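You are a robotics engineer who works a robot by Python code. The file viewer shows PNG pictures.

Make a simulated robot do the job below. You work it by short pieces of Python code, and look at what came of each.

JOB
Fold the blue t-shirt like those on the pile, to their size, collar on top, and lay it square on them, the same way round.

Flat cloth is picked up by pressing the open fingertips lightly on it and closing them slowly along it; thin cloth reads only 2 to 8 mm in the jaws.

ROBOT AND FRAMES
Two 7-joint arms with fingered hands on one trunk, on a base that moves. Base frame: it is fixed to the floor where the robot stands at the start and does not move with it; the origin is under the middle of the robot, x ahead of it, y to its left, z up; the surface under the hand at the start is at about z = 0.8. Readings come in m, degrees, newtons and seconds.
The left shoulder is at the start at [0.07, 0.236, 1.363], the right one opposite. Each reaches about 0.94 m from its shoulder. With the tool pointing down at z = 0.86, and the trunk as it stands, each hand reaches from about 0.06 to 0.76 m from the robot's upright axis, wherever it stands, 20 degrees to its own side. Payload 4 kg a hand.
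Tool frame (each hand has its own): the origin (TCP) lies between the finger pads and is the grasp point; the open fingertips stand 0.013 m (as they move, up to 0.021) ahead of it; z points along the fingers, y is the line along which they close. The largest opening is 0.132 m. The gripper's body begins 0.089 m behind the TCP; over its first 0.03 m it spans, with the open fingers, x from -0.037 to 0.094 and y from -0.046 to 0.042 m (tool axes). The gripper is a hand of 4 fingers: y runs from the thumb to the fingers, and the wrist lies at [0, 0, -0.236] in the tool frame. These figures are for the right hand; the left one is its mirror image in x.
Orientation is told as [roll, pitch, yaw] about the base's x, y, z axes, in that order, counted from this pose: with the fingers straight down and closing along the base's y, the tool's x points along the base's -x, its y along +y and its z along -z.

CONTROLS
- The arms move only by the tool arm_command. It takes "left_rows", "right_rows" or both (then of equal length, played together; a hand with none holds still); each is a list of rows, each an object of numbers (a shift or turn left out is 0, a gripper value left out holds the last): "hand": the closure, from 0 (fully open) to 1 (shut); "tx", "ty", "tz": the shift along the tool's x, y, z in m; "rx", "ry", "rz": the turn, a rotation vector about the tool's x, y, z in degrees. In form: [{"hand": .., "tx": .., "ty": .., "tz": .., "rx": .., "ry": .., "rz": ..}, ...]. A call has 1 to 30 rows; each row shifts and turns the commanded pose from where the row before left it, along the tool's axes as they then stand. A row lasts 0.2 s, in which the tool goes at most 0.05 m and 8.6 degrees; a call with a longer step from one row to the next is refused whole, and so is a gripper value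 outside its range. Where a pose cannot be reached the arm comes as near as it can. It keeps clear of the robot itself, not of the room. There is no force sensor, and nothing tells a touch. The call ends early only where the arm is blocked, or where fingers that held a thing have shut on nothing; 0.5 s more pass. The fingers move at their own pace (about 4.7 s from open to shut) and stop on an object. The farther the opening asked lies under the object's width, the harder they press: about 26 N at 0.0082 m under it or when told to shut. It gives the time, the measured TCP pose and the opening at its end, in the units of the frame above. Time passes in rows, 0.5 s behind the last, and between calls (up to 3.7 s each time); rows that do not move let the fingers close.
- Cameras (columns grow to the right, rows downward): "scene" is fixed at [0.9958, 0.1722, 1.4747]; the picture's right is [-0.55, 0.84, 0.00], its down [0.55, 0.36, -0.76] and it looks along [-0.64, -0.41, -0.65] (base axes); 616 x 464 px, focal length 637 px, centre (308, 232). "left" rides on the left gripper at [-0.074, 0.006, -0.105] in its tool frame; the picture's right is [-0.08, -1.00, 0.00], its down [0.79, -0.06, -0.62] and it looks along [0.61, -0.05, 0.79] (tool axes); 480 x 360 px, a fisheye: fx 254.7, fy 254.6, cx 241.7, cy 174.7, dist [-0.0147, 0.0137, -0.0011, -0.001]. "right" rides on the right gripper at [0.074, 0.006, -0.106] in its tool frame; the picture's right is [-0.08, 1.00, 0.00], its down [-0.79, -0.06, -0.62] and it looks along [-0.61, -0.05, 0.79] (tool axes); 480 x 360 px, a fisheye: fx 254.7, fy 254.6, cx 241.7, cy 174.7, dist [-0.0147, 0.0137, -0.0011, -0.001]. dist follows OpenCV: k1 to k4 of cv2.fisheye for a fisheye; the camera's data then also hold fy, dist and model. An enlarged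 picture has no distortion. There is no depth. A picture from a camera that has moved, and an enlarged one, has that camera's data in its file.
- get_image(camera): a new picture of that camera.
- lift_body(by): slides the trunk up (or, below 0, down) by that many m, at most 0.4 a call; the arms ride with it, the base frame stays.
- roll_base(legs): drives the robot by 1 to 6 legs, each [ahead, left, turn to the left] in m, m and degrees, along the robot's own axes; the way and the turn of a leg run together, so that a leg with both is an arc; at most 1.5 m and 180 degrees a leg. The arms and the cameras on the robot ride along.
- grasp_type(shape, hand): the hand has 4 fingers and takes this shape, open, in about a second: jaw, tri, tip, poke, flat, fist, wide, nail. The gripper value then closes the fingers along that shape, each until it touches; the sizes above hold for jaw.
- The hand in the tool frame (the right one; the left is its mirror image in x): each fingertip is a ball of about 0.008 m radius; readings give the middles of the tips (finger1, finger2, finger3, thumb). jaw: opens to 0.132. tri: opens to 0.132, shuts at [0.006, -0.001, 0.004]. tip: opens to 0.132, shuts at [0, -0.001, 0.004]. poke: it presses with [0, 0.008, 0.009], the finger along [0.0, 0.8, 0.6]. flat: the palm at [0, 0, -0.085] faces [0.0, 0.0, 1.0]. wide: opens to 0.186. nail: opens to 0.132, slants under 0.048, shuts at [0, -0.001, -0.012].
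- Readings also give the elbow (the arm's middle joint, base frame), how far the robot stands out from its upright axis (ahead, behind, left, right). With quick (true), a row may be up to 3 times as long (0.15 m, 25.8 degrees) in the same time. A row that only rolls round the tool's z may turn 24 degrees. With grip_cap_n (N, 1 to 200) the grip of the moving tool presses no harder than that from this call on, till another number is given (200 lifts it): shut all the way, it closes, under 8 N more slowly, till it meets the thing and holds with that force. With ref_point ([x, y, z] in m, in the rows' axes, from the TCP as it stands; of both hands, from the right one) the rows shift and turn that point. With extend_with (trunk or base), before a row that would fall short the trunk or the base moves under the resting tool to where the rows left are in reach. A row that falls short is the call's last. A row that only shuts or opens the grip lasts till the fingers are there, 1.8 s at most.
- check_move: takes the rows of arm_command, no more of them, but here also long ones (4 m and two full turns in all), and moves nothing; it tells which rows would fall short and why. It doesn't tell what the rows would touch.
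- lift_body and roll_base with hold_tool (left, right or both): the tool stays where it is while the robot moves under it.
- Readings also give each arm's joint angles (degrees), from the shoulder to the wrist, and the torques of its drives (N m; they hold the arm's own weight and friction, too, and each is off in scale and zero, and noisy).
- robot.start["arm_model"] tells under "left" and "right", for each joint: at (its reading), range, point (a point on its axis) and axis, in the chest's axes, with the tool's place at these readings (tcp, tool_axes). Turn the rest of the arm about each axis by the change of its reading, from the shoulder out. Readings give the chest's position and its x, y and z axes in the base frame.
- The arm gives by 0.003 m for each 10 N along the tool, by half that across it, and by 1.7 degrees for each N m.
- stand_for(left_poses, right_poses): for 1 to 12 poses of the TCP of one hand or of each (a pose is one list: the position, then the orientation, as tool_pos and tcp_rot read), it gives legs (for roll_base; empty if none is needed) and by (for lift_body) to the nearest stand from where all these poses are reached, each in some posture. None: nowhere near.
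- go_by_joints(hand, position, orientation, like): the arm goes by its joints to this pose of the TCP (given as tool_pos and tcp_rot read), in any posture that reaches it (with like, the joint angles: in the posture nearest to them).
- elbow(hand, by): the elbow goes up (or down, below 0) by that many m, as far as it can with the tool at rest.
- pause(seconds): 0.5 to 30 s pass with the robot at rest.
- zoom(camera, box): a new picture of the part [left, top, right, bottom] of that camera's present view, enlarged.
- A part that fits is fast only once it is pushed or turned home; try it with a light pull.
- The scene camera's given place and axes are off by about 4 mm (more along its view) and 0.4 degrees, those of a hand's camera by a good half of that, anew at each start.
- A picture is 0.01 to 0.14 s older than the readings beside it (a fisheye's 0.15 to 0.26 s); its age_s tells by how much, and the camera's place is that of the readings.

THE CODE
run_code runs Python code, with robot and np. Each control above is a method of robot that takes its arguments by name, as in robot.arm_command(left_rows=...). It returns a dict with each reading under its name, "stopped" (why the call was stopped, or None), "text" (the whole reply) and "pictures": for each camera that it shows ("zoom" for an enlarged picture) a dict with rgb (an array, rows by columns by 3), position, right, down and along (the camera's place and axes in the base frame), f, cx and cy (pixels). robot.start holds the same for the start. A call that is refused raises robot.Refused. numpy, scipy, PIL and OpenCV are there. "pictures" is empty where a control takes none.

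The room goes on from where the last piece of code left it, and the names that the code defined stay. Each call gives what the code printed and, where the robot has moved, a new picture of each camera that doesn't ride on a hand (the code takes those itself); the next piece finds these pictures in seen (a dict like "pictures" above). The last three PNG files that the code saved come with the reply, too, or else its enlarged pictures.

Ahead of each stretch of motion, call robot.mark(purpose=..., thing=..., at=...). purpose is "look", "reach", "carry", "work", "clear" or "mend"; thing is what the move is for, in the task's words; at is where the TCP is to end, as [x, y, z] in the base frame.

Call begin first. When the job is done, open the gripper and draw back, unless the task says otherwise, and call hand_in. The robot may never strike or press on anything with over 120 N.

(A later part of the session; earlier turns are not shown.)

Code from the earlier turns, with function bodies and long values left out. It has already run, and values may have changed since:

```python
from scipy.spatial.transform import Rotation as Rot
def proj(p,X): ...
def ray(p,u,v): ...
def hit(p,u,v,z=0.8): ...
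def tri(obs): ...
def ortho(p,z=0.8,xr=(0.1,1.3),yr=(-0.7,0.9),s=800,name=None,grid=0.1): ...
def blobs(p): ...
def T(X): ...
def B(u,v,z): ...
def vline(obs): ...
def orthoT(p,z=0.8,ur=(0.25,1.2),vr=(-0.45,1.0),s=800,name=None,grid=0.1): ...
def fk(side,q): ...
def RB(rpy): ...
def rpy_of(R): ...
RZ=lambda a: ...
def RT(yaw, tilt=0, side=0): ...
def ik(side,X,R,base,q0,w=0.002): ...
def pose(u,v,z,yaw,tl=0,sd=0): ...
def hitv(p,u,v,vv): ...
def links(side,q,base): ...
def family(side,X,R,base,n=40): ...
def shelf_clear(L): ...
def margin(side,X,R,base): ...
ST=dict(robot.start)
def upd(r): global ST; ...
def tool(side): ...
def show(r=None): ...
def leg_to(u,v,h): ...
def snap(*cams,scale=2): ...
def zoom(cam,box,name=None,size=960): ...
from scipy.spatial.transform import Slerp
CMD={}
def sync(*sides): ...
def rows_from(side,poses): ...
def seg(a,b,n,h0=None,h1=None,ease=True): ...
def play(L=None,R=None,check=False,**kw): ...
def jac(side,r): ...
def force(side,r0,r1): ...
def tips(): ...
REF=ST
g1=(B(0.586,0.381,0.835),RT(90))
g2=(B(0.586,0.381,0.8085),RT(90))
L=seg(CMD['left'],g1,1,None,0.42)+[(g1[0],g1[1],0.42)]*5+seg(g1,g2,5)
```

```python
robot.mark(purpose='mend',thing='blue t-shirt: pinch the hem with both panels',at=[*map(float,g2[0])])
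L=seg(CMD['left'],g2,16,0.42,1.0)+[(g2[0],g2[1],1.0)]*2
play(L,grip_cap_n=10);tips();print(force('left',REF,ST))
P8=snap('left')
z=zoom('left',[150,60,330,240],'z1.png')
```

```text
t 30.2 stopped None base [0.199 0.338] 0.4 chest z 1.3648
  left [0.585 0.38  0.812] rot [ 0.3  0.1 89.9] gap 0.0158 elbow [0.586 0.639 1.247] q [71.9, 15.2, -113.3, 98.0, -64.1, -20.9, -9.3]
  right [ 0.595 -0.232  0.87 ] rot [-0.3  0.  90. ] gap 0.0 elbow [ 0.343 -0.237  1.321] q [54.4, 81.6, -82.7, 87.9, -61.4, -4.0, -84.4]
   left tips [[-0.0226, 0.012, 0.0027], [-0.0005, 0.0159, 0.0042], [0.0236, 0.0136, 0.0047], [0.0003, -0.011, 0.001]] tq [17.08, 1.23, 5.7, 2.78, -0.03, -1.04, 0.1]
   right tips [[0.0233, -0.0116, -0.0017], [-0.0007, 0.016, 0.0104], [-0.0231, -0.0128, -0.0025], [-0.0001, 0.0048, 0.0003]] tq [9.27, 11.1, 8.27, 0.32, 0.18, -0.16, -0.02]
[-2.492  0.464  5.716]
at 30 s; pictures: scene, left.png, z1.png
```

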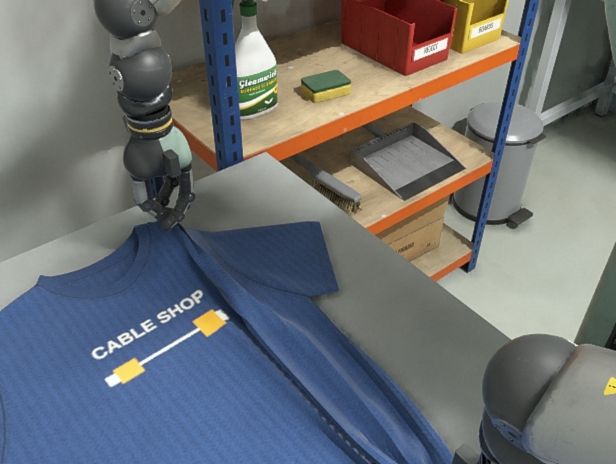

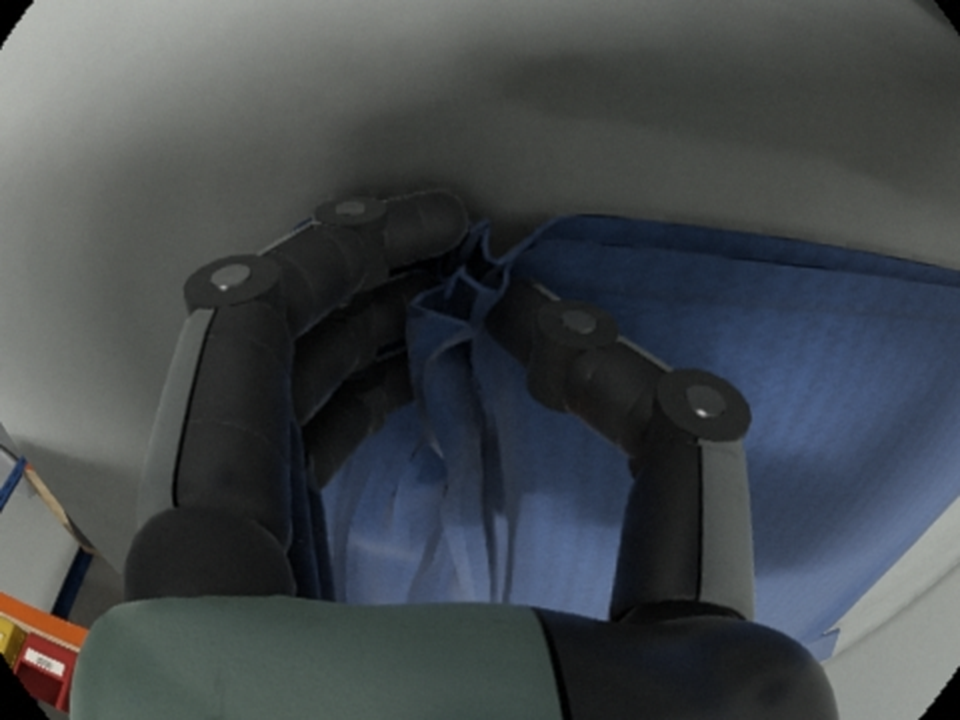

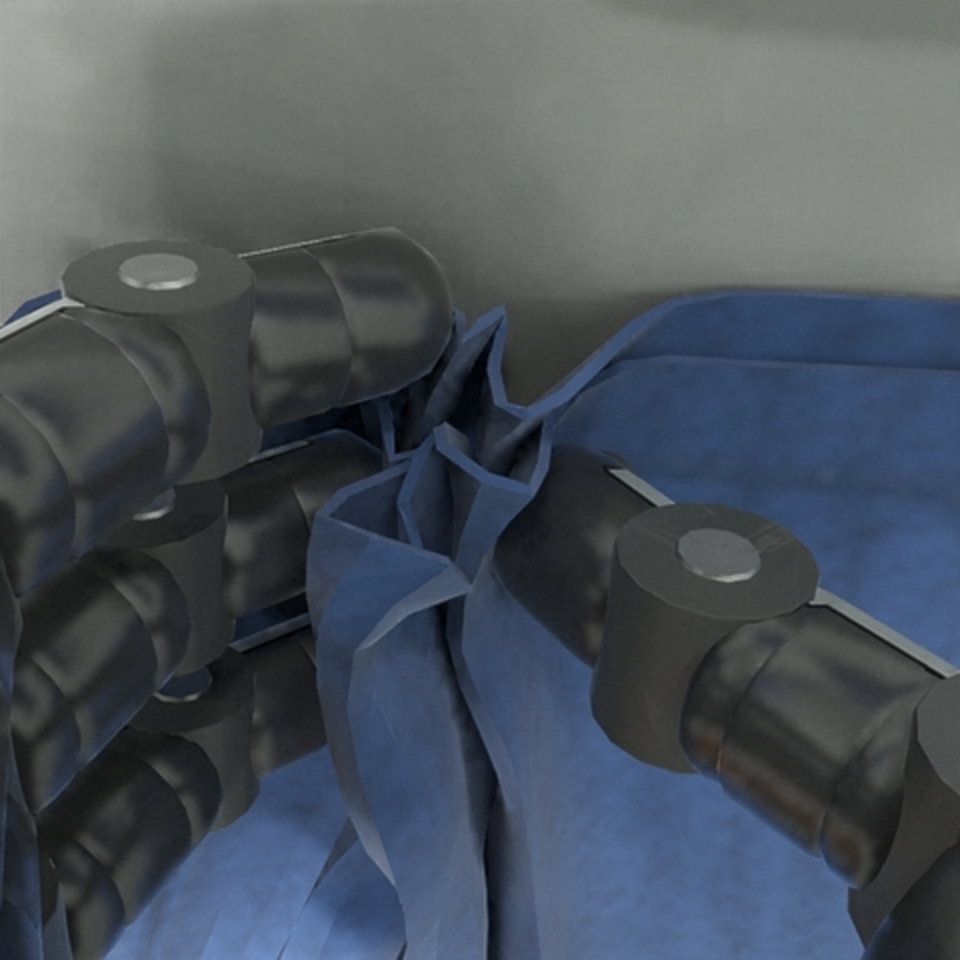

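```python
z=zoom('right',[190,90,310,210],'z1.png')
z=zoom('scene',[135,180,215,260],'z2.png')
```

```text
at 30 s; pictures: z1.png, z2.png
```

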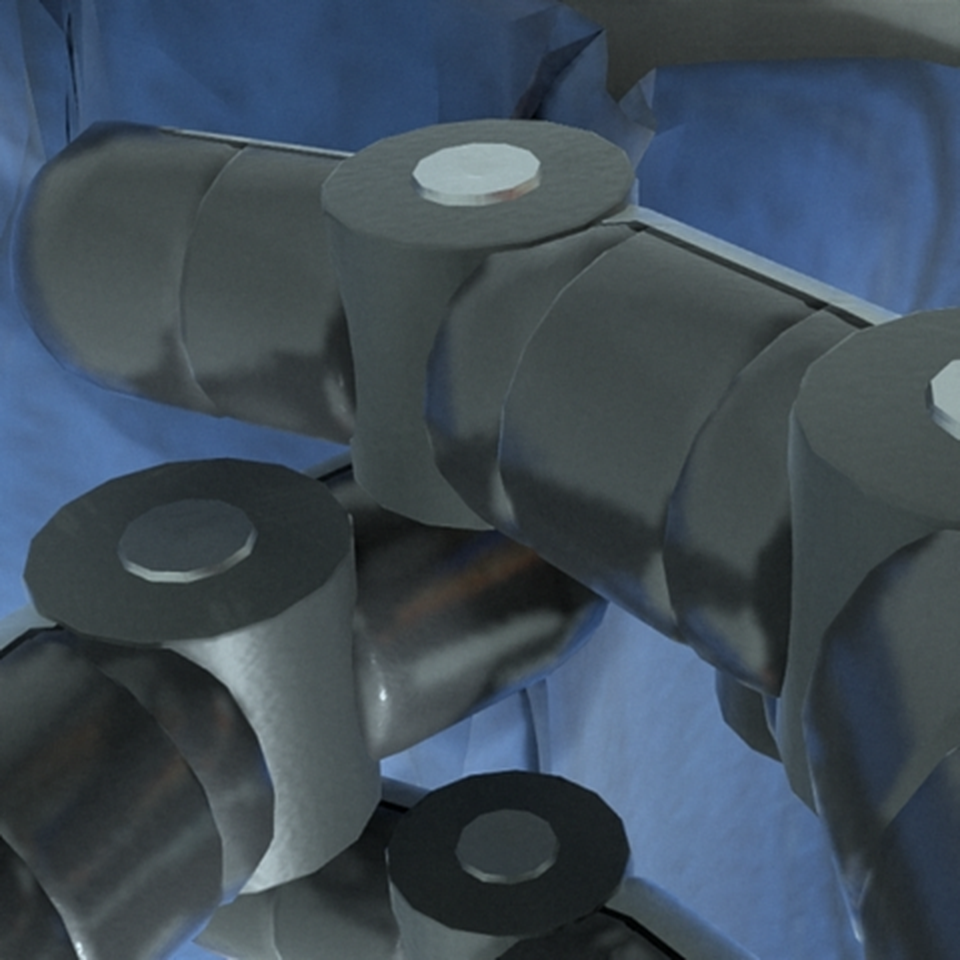

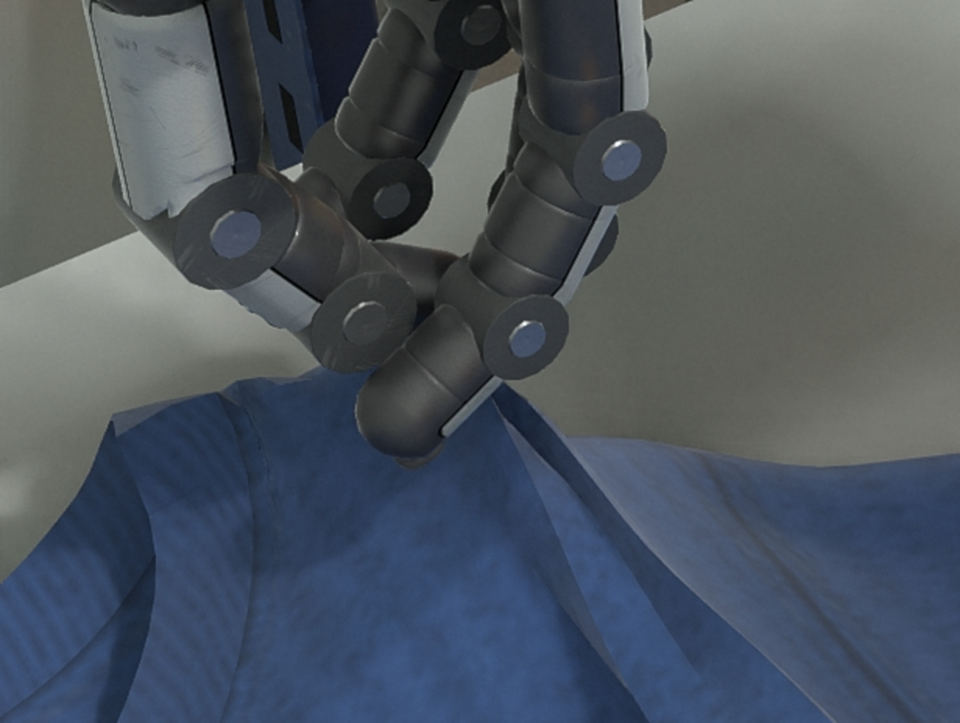

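```python
g1=(B(0.578,-0.232,0.835),RT(90));g2=(B(0.578,-0.232,0.811),RT(90))
robot.mark(purpose='mend',thing='blue t-shirt: regrip the shoulder deeper',at=[*map(float,g2[0])])
R=seg(CMD['right'],g1,4,None,0.58)+[(g1[0],g1[1],0.58)]*2+seg(g1,g2,4)
r=play(None,R,grip_cap_n=10);tips();print(force('right',REF,ST))
P9=snap('right')
```

```text
t 32.5 stopped None base [0.199 0.338] 0.4 chest z 1.365
  left [0.585 0.38  0.812] rot [ 0.2  0.2 89.9] gap 0.0139 elbow [0.586 0.639 1.247] q [71.9, 15.1, -113.3, 97.9, -64.1, -20.9, -9.3]
  right [ 0.578 -0.232  0.815] rot [-0.2  0.1 90. ] gap 0.0558 elbow [ 0.351 -0.232  1.301] q [48.4, 78.6, -85.4, 83.7, -52.8, -3.9, -85.9]
   left tips [[-0.0227, 0.0114, 0.0039], [-0.0005, 0.0159, 0.0042], [0.0235, 0.0133, 0.0036], [0.0003, -0.011, 0.001]] tq [17.04, 0.95, 4.44, 2.41, -0.36, -0.8, 0.03]
   right tips [[0.0229, 0.0355, 0.0048], [-0.0004, 0.0364, 0.0049], [-0.0227, 0.0353, 0.0046], [-0.0009, -0.0375, 0.0023]] tq [6.28, 8.21, 5.04, 0.92, 0.41, 0.42, -0.01]
[-0.947 -1.915 11.074]
at 33 s; pictures: scene, right.png
```

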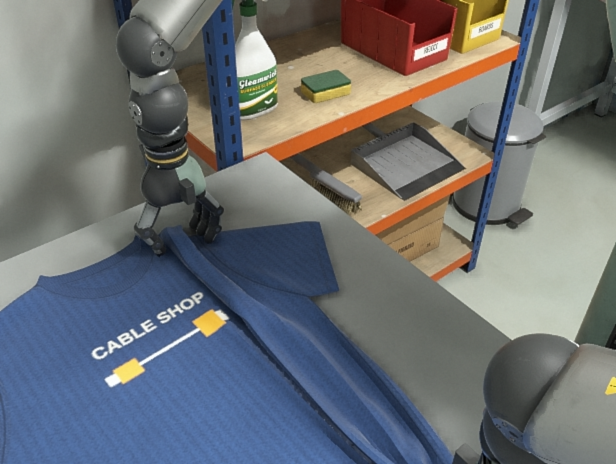

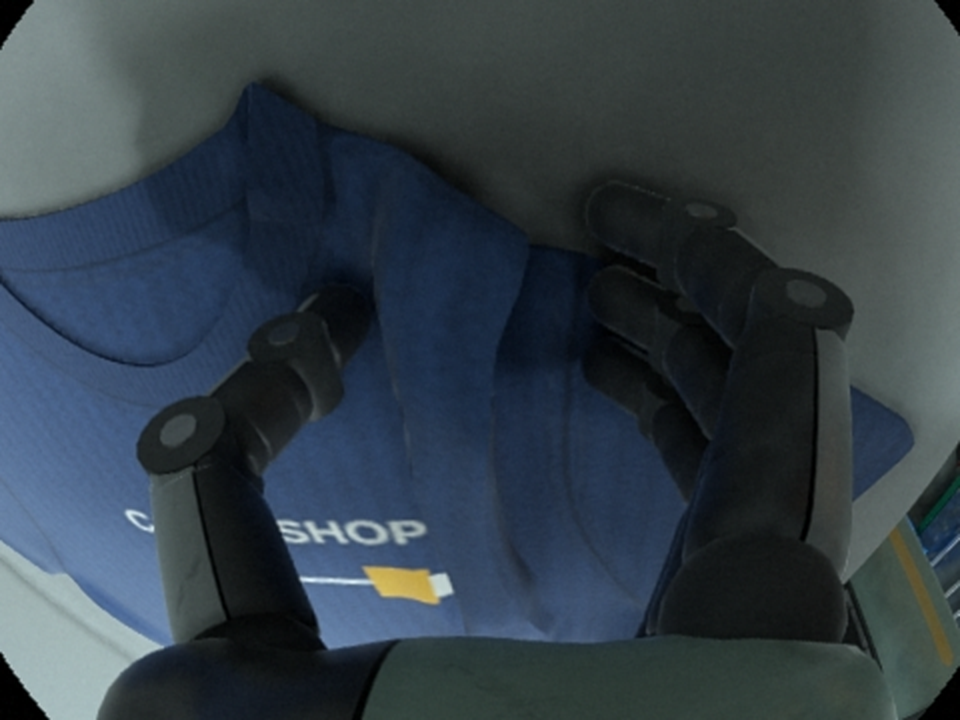

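```python
robot.mark(purpose='mend',thing='blue t-shirt: pinch the shoulder',at=[*map(float,g2[0])])
R=seg(CMD['right'],g2,12,0.58,1.0)+[(g2[0],g2[1],1.0)]*2
r=play(None,R,grip_cap_n=10);tips();print(force('right',REF,ST))
P9=snap('right')
z=zoom('right',[160,60,340,240],'z1.png')
```

```text
t 36.0 stopped None base [0.199 0.338] 0.4 chest z 1.3648
  left [0.585 0.38  0.812] rot [ 0.2  0.1 90. ] gap 0.0135 elbow [0.587 0.638 1.247] q [71.9, 15.1, -113.2, 97.8, -64.2, -20.8, -9.3]
  right [ 0.577 -0.232  0.814] rot [-0.  -0.2 90.2] gap 0.0135 elbow [ 0.352 -0.232  1.3  ] q [48.4, 78.4, -85.4, 83.4, -52.9, -3.6, -86.1]
   left tips [[-0.0227, 0.0114, 0.0039], [-0.0005, 0.0159, 0.0042], [0.0235, 0.0133, 0.0036], [0.0003, -0.011, 0.001]] tq [17.25, 2.21, 4.6, 1.15, -0.22, -0.91, 0.05]
   right tips [[0.0235, 0.01, 0.0038], [0.0, 0.0128, 0.0035], [-0.0228, 0.0127, 0.0042], [0.0003, -0.0096, 0.001]] tq [7.36, 10.52, 6.63, -0.23, 1.47, -0.38, 0.02]
[-2.571  1.279  8.751]
at 37 s; pictures: scene, right.png, z1.png
```

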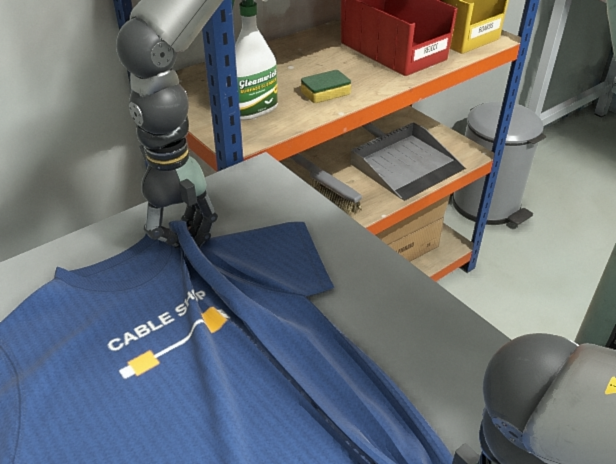

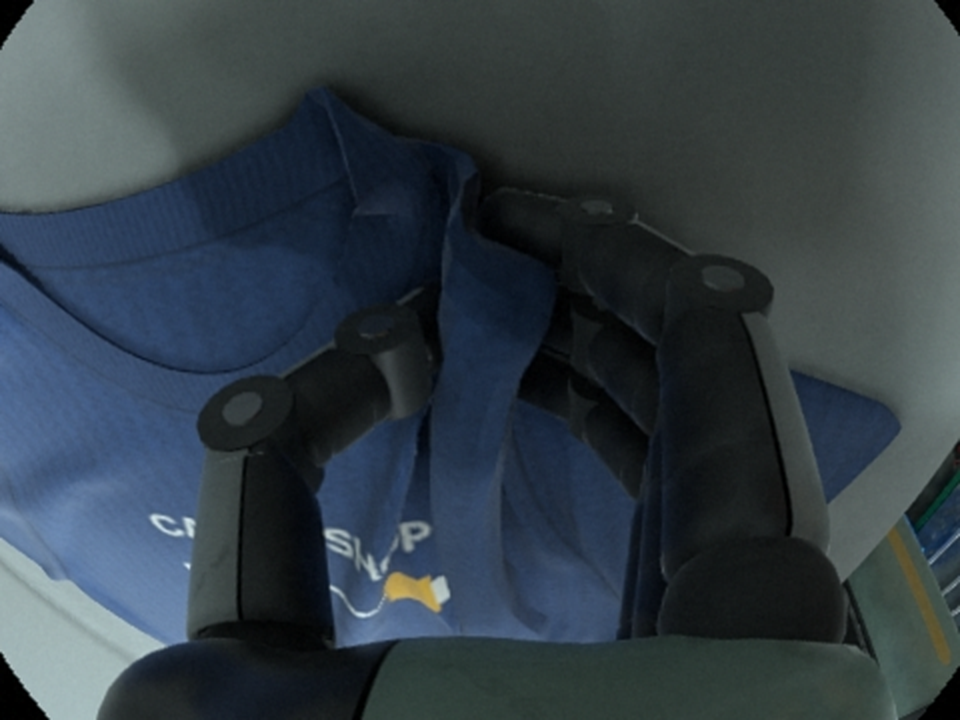

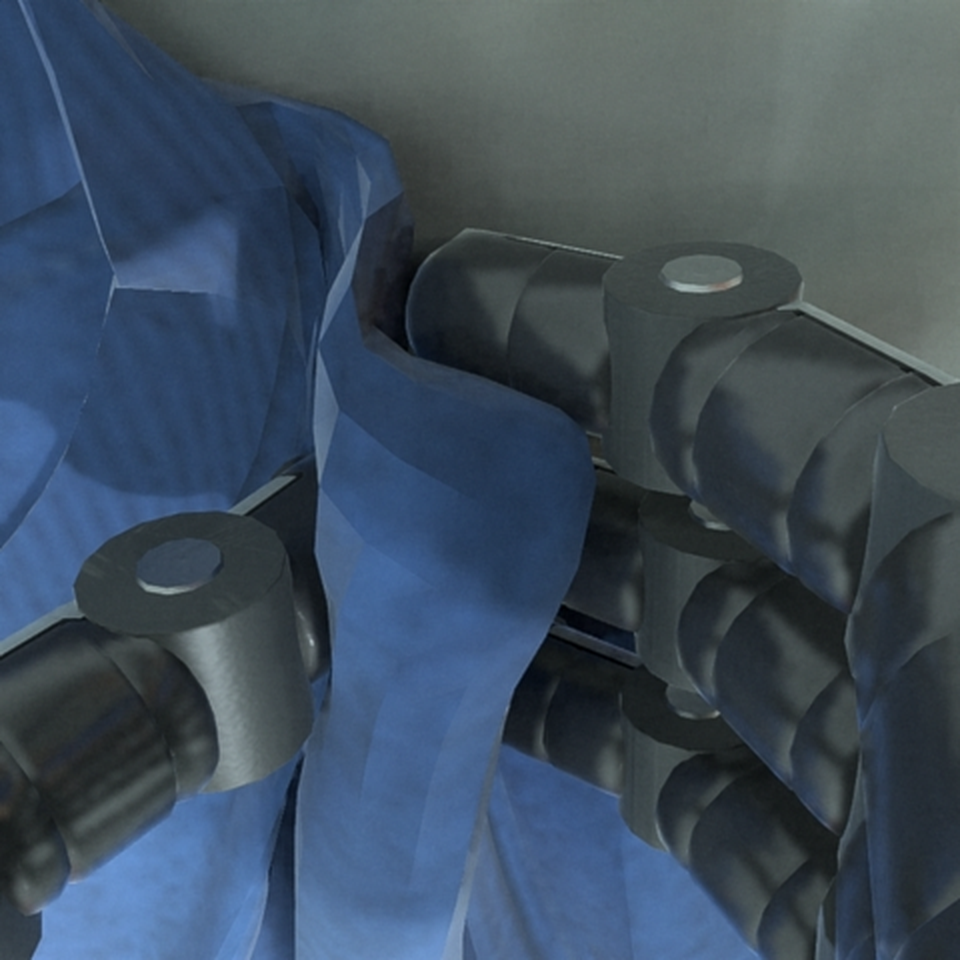

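```python
def spline(way,n,ease=True):
    # way: list of (pos,R); smooth path through them, n rows, about even speed
    from scipy.interpolate import CubicSpline,PchipInterpolator
    Pn=np.array([w[0] for w in way]);Rs=Rot.from_matrix([w[1] for w in way])
    d=np.linalg.norm(np.diff(Pn,axis=0),axis=1)+0.15*(Rs[1:]*Rs[:-1].inv()).magnitude()+1e-6
    s=np.r_[0,np.cumsum(d)];s/=s[-1];cs=PchipInterpolator(s,Pn);sl=Slerp(s,Rs);out=[]
    for i in range(1,n+1):
        t=i/n;k=min(1.,(0.5*t+0.5*(3*t*t-2*t**3)) if ease else t)
        out.append((cs(k),sl(k).as_matrix(),None))
    return out
L=spline([CMD['left'],(B(0.62,0.382,0.90),RT(90,3)),(B(0.73,0.383,1.07),RT(90,10))],16)
R=spline([CMD['right'],(B(0.615,-0.232,0.90),RT(90,3)),(B(0.73,-0.232,1.07),RT(90,10))],16)
play(L,R,check=True)
robot.mark(purpose='work',thing='blue t-shirt: lift the near fold line to tuck the side under',at=[*map(float,R[-1][0])])
play(L,R,grip_cap_n=10);tips()
P10=snap('left','right')
```

```text
every row is in reach
left fingertips at the last pose, as now bent (base frame): [[0.812, 0.154, 1.065], [0.799, 0.134, 1.064], [0.795, 0.111, 1.064], [0.823, 0.125, 1.071]]
right fingertips at the last pose, as now bent (base frame): [[0.602, -0.473, 1.066], [0.606, -0.45, 1.065], [0.615, -0.429, 1.066], [0.625, -0.457, 1.071]]
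t 40.7 stopped None base [0.199 0.338] 0.4 chest z 1.3646
  left [0.73  0.382 1.071] rot [-10.2  -0.1  89.8] gap 0.0106 elbow [0.59  0.642 1.469] q [109.7, 15.7, -112.4, 103.5, -68.5, 4.1, -4.0]
  right [ 0.729 -0.232  1.07 ] rot [-10.1  -0.1  90.1] gap 0.0026 elbow [ 0.389 -0.227  1.364] q [87.5, 76.1, -83.3, 80.9, -83.9, -2.2, -85.0]
   left tips [[-0.0227, 0.009, 0.004], [-0.0002, 0.0143, 0.0047], [0.0235, 0.0111, 0.0047], [0.0004, -0.0094, 0.0005]] tq [19.62, 3.02, 7.05, -0.48, -0.09, -0.42, 0.04]
   right tips [[0.0228, 0.0042, 0.0043], [0.0006, 0.0114, 0.0056], [-0.0229, 0.0071, 0.0039], [0.0002, -0.0081, 0.0021]] tq [12.77, 1.21, 9.95, 0.44, 0.57, -0.39, 0.03]
at 41 s; pictures: scene, left.png, right.png
```

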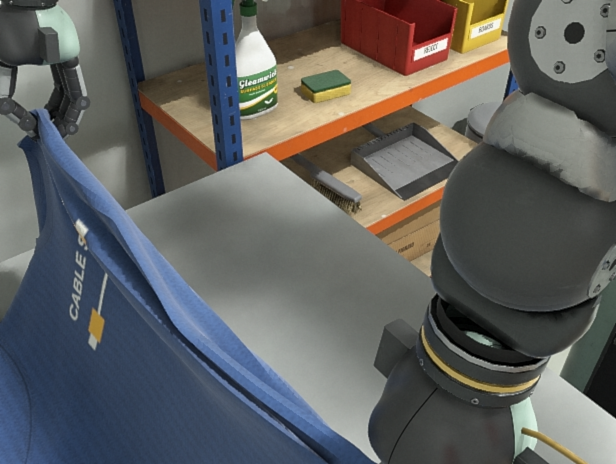

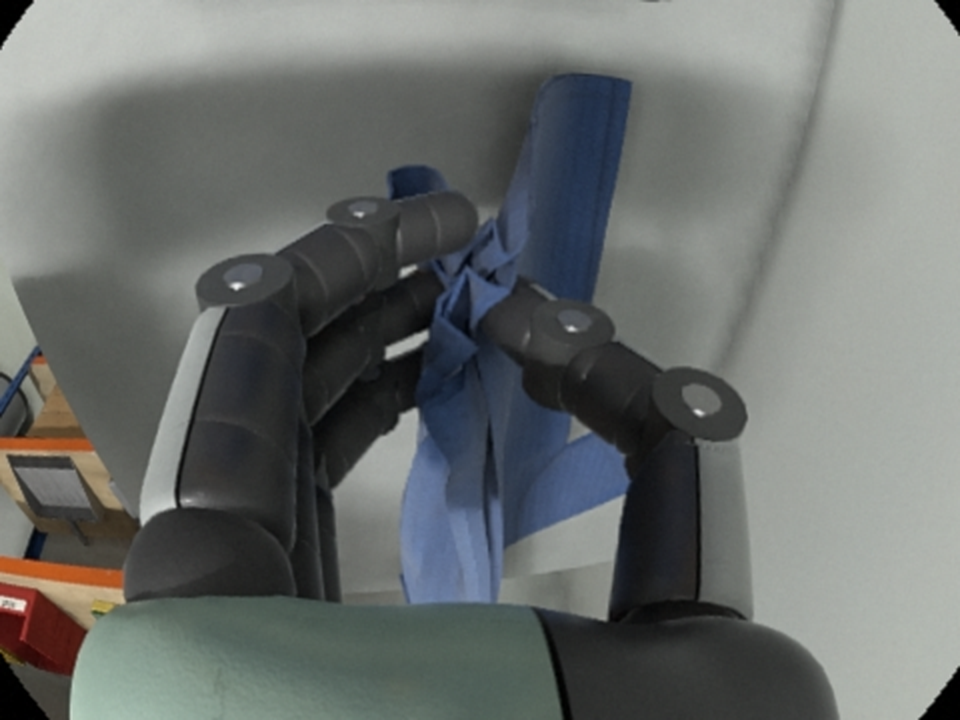

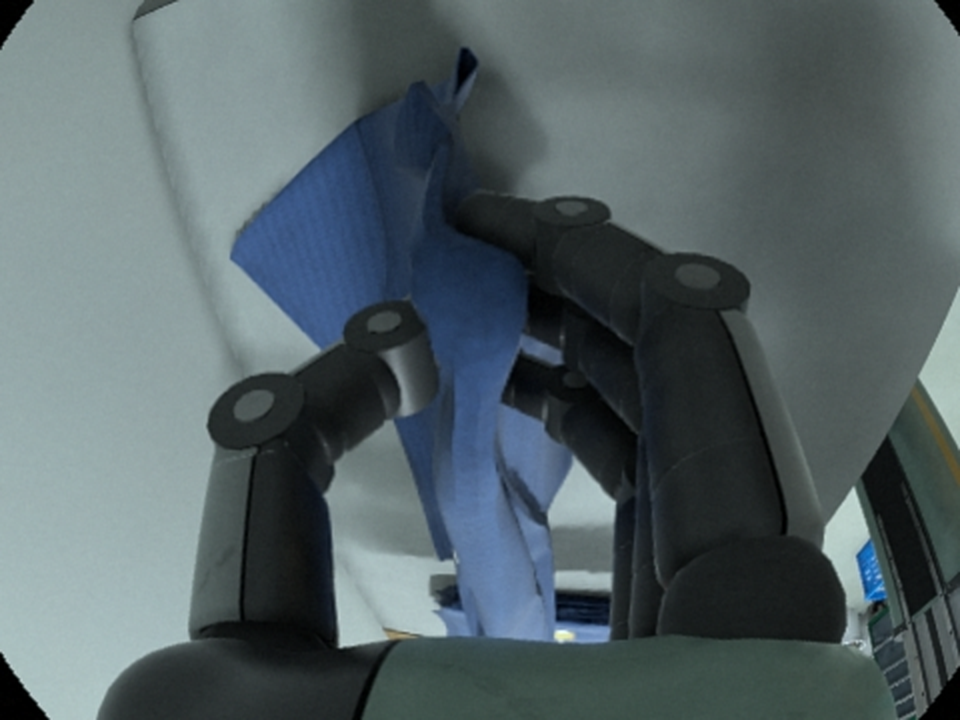

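```python
def lay(side,v,pts,n): return spline([CMD[side]]+[(B(u,v,z),RT(90,t)) for u,z,t in pts],n)
pts=[(0.695,1.0,12),(0.59,0.905,22),(0.47,0.836,30)]
play(lay('left',0.383,pts,18),lay('right',-0.232,pts,18),check=True)
orthoT(P10['left'],z=0.803,ur=(0.4,1.1),vr=(-0.3,0.5),s=1000,name='o1.png',grid=0.05)
orthoT(P10['right'],z=0.803,ur=(0.4,1.1),vr=(-0.4,0.5),s=1000,name='o2.png',grid=0.05)
```

```text
left hand would fall short: row 18 (row 18: joint 2, 5 at its end (1 is at the shoulder); short by 0.012 m and 1.0 degrees; another posture of the arm reaches the last pose; with extend_with the robot looks for a place from which the rows are in reach)
left fingertips at the last pose, as now bent (base frame): [[0.57, 0.236, 0.828], [0.559, 0.215, 0.824], [0.553, 0.193, 0.827], [0.576, 0.209, 0.839]]
right fingertips at the last pose, as now bent (base frame): [[0.362, -0.393, 0.83], [0.364, -0.369, 0.824], [0.376, -0.349, 0.829], [0.379, -0.374, 0.838]]
at 41 s; pictures: scene, o1.png, o2.png
```

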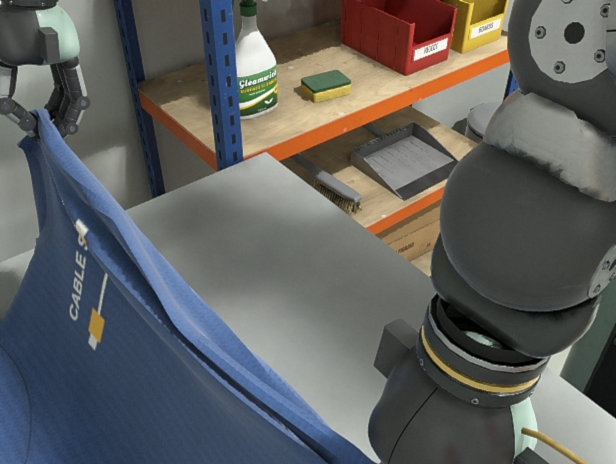

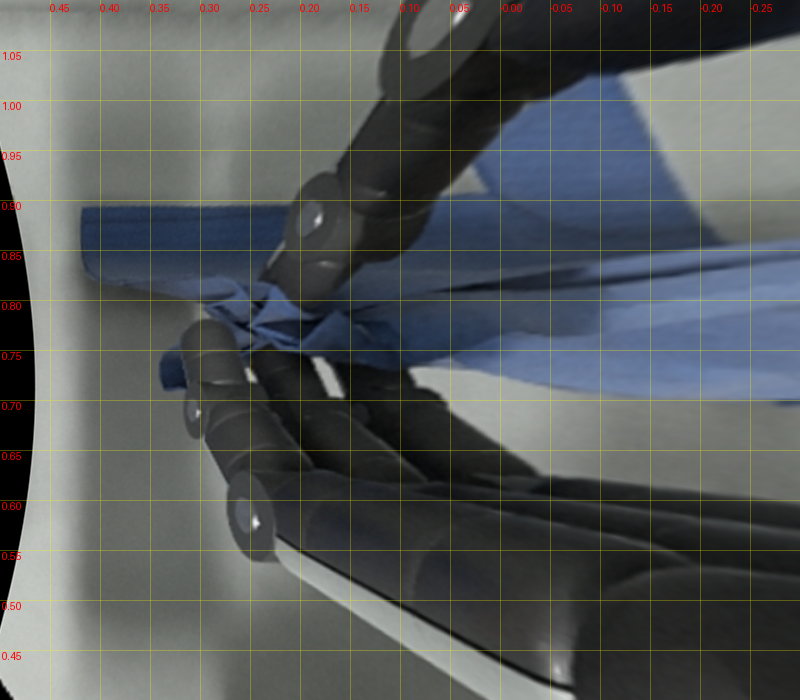

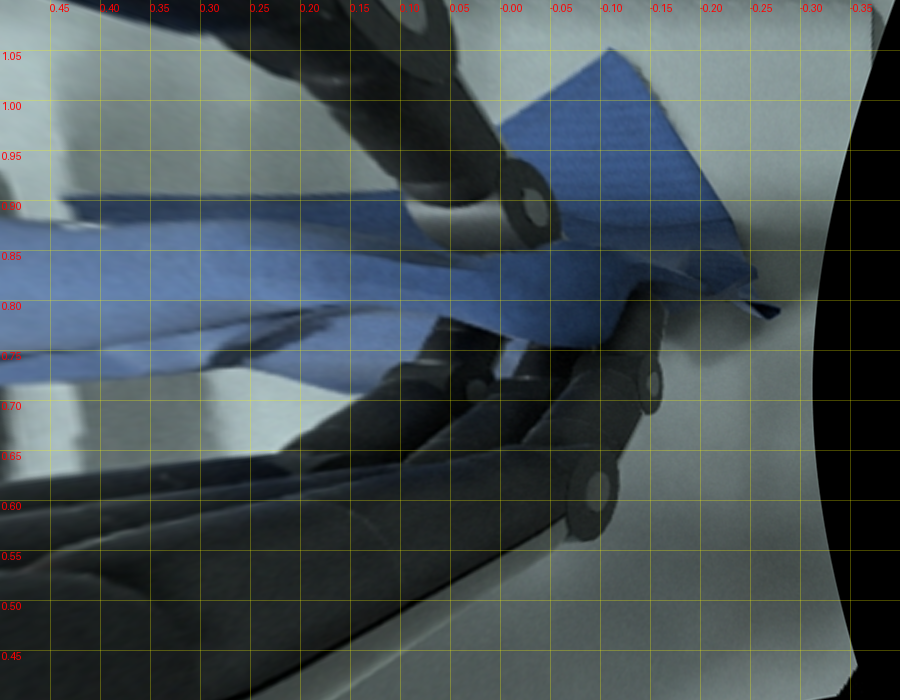

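```python
show()
pts=[(0.705,1.0,12),(0.615,0.905,22),(0.515,0.836,30)]
L=lay('left',0.383,pts,20);R=lay('right',-0.232,pts,20)
play(L,R,check=True)
robot.mark(purpose='work',thing='blue t-shirt: lay the near side under',at=[*map(float,R[-1][0])])
play(L,R,grip_cap_n=10);tips()
P11=snap('left','right')
```

```text
t 40.7 stopped None base [0.199 0.338] 0.4 chest z 1.3646
  left [0.73  0.382 1.071] rot [-10.2  -0.1  89.8] gap 0.0106 elbow [0.59  0.642 1.469] q [109.7, 15.7, -112.4, 103.5, -68.5, 4.1, -4.0]
  right [ 0.729 -0.232  1.07 ] rot [-10.1  -0.1  90.1] gap 0.0026 elbow [ 0.389 -0.227  1.364] q [87.5, 76.1, -83.3, 80.9, -83.9, -2.2, -85.0]
every row is in reach
left fingertips at the last pose, as now bent (base frame): [[0.612, 0.221, 0.828], [0.601, 0.201, 0.825], [0.596, 0.178, 0.827], [0.618, 0.195, 0.84]]
right fingertips at the last pose, as now bent (base frame): [[0.405, -0.407, 0.83], [0.407, -0.383, 0.824], [0.418, -0.363, 0.829], [0.421, -0.388, 0.838]]
t 46.4 stopped None base [0.199 0.338] 0.4 chest z 1.3642
  left [0.515 0.383 0.836] rot [-29.9  -0.2  89.8] gap 0.0106 elbow [0.584 0.49  1.249] q [74.0, -10.8, -137.7, 117.3, -84.4, -55.6, 54.4]
  right [ 0.516 -0.232  0.835] rot [-30.1   0.1  90.3] gap 0.003 elbow [ 0.245 -0.247  1.368] q [52.0, 98.7, -119.5, 105.1, 7.5, -7.4, -95.0]
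   left tips [[-0.0227, 0.009, 0.004], [-0.0002, 0.0143, 0.0047], [0.0232, 0.0098, 0.0047], [0.0004, -0.0094, 0.0005]] tq [13.2, -0.25, 4.41, 5.45, -0.72, -0.29, -0.12]
   right tips [[0.0226, 0.0028, 0.0041], [0.0006, 0.0114, 0.0056], [-0.0229, 0.0071, 0.0039], [0.0002, -0.0081, 0.0021]] tq [0.65, 11.97, 4.38, 0.0, 1.34, -0.15, 0.02]
at 46 s; pictures: scene, left.png, right.png
```

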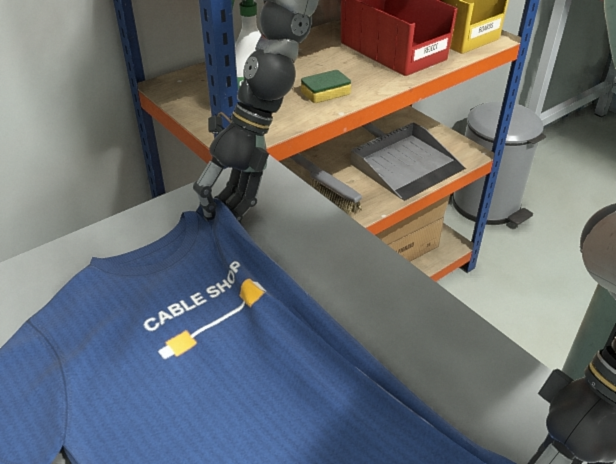

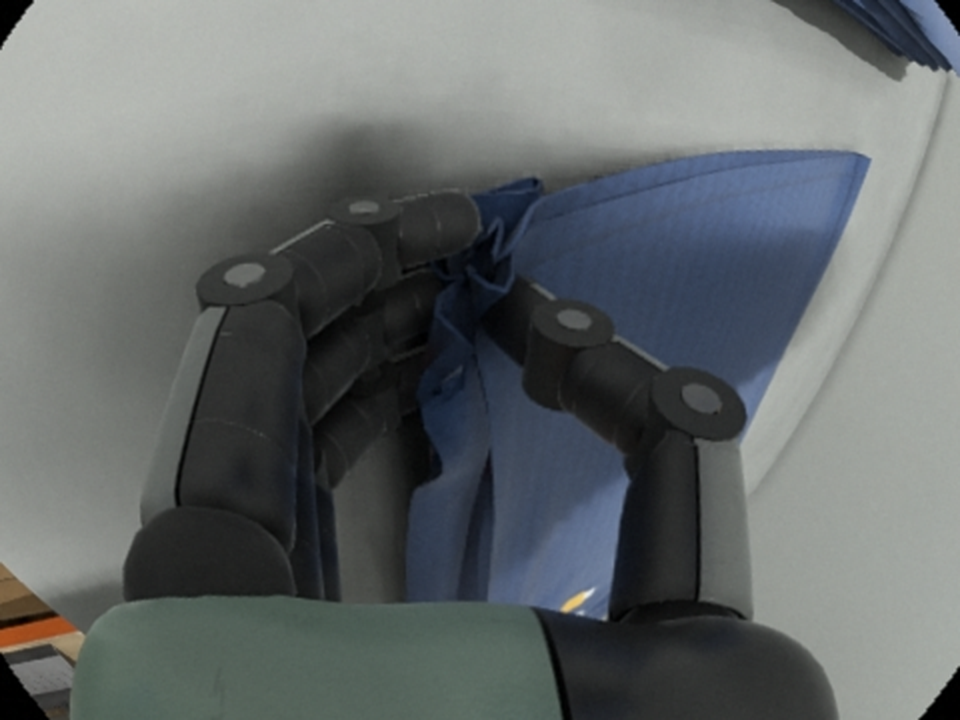

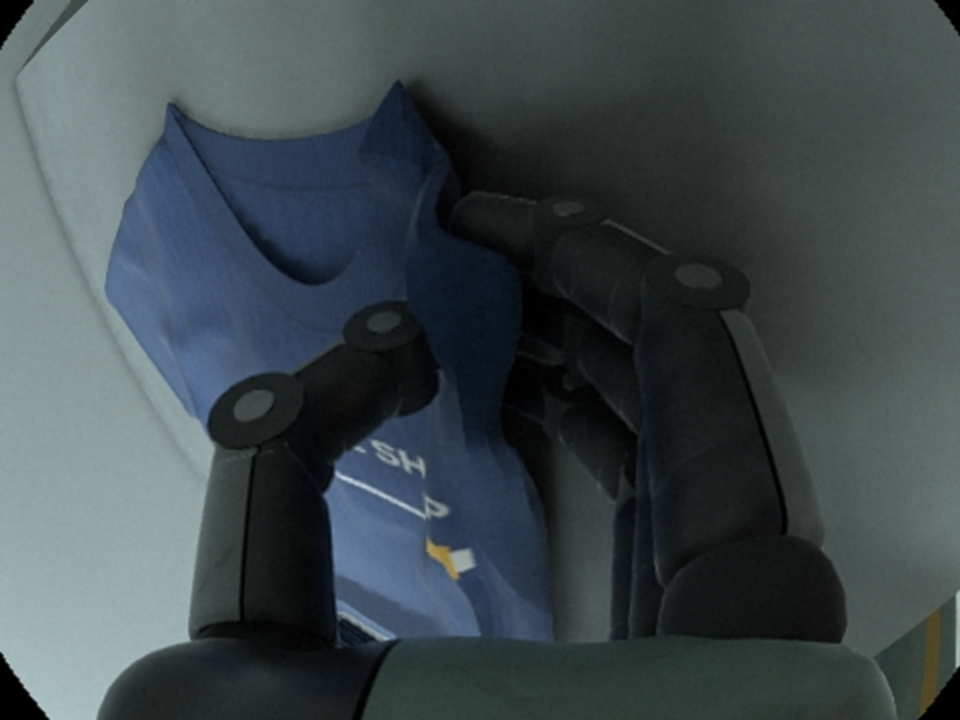

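```python
def osc(name='o1.png',**k):
    Sx=robot.get_image(camera='scene')['pictures']['scene']
    a=dict(z=0.805,ur=(0.35,1.0),vr=(-0.4,0.45),s=1200,grid=0.05);a.update(k)
    orthoT(Sx,name=name,**a);return Sx
osc()
orthoT(P11['left'],z=0.803,ur=(0.4,1.0),vr=(-0.1,0.55),s=1400,name='o2.png',grid=0.05)
```

```text
at 46 s; pictures: o1.png, o2.png
```

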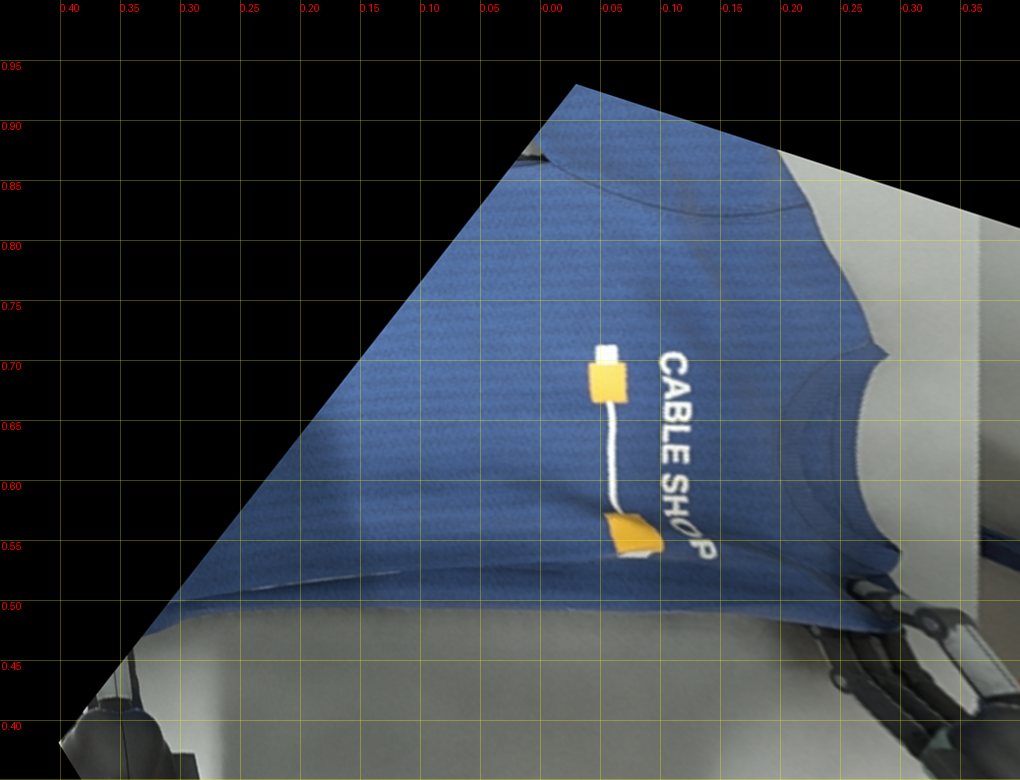

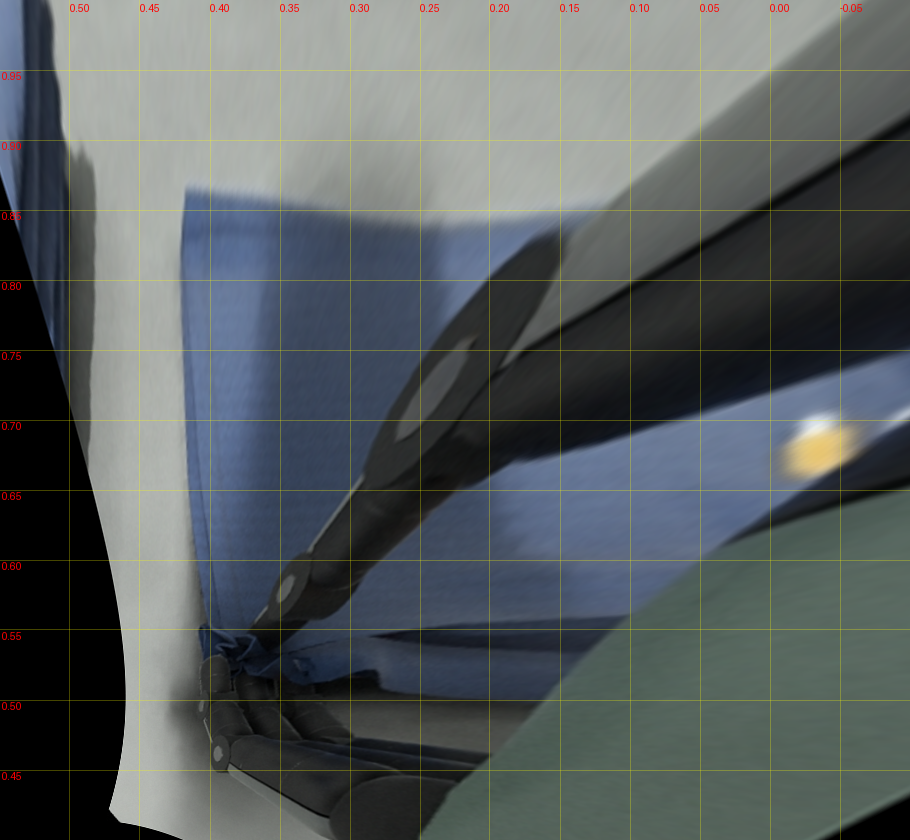

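```python
def withh(Q,h): return [(a,b,h) for a,b,_ in Q]
def rel(side,v):
    c=CMD[side]
    return [(c[0],c[1],0.72)]+withh(spline([c,(B(0.485,v,0.845),RT(90,22)),(B(0.48,v,0.89),RT(90,12)),(B(0.60,v,0.96),RT(90,0))],14),0.72)
L=rel('left',0.383);R=rel('right',-0.232)
play(L,R,check=True)
robot.mark(purpose='clear',thing='blue t-shirt: let go of the near fold',at=[*map(float,R[-1][0])])
play(L,R)
P12=snap('left','right');Sx=osc()
```

```text
every row is in reach
left fingertips at the last pose, as now bent (base frame): [[0.69, 0.195, 0.956], [0.677, 0.175, 0.955], [0.674, 0.152, 0.956], [0.699, 0.167, 0.959]]
right fingertips at the last pose, as now bent (base frame): [[0.483, -0.433, 0.957], [0.482, -0.409, 0.954], [0.495, -0.389, 0.956], [0.501, -0.415, 0.958]]
t 50.6 stopped None base [0.199 0.338] 0.4 chest z 1.3613
  left [0.6   0.383 0.961] rot [-0.2  0.2 89.8] gap 0.0376 elbow [0.605 0.644 1.39 ] q [97.0, 15.9, -114.8, 115.3, -66.2, -3.8, 6.3]
  right [ 0.6   -0.233  0.96 ] rot [-0.4  0.1 90.1] gap 0.0383 elbow [ 0.322 -0.243  1.345] q [62.2, 87.0, -76.3, 94.8, -75.6, -2.9, -82.1]
at 51 s; pictures: scene, left.png, right.png, o1.png
```

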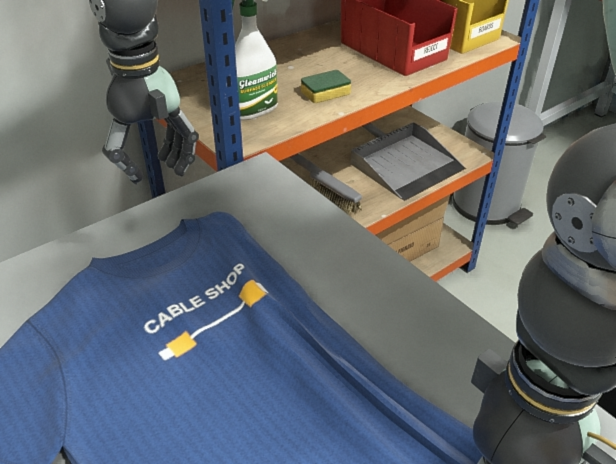

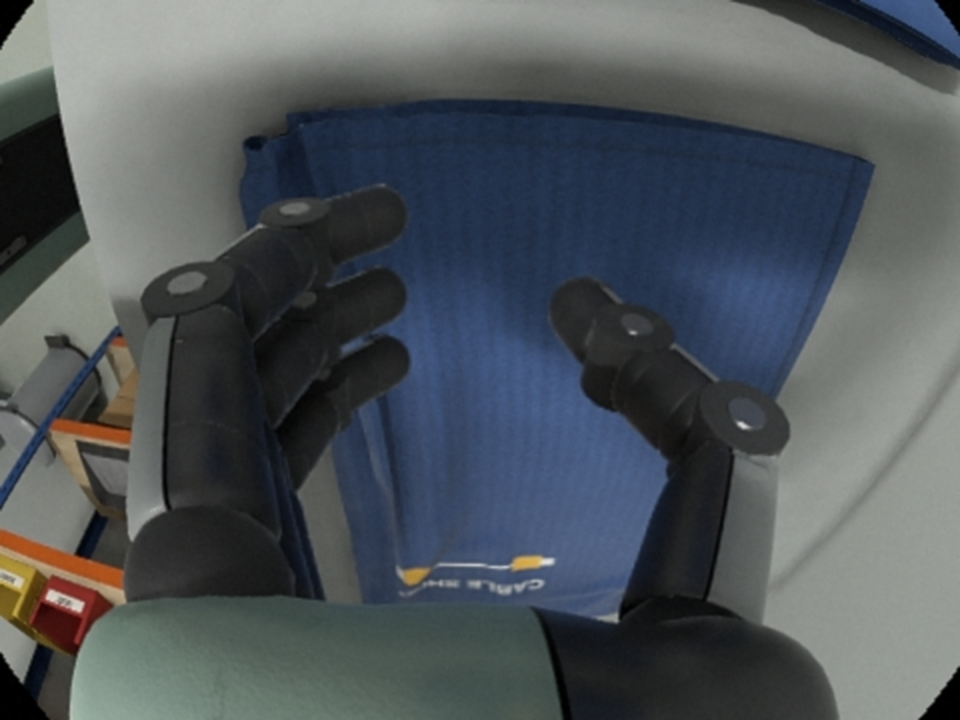

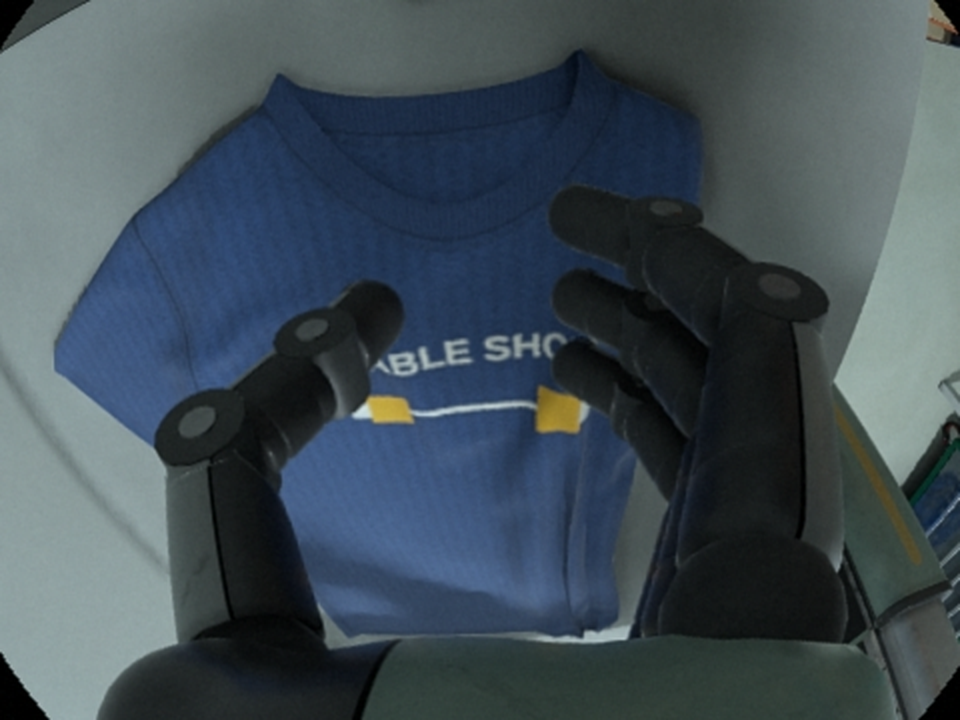

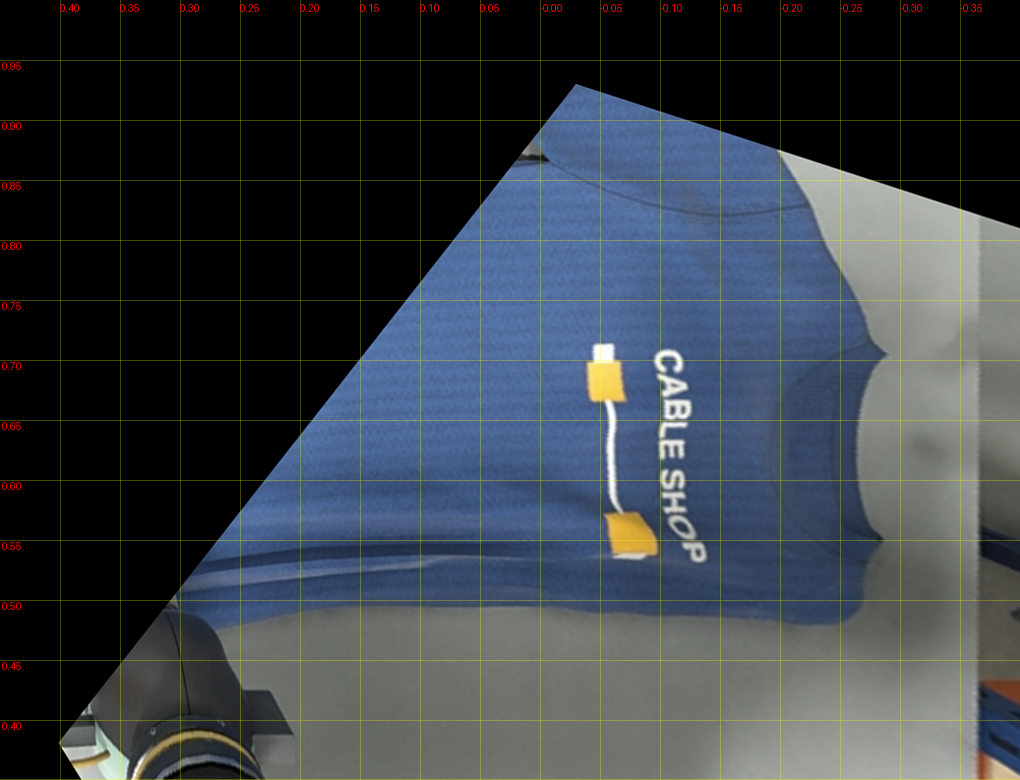

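```python
orthoT(P12['left'],z=0.807,ur=(0.4,1.05),vr=(-0.1,0.55),s=1400,name='o1.png',grid=0.05)
orthoT(P12['right'],z=0.807,ur=(0.4,1.05),vr=(-0.35,0.3),s=1400,name='o2.png',grid=0.05)
z=zoom('left',[110,40,210,120],'z1.png')
```

```text
at 51 s; pictures: o1.png, o2.png, z1.png
```

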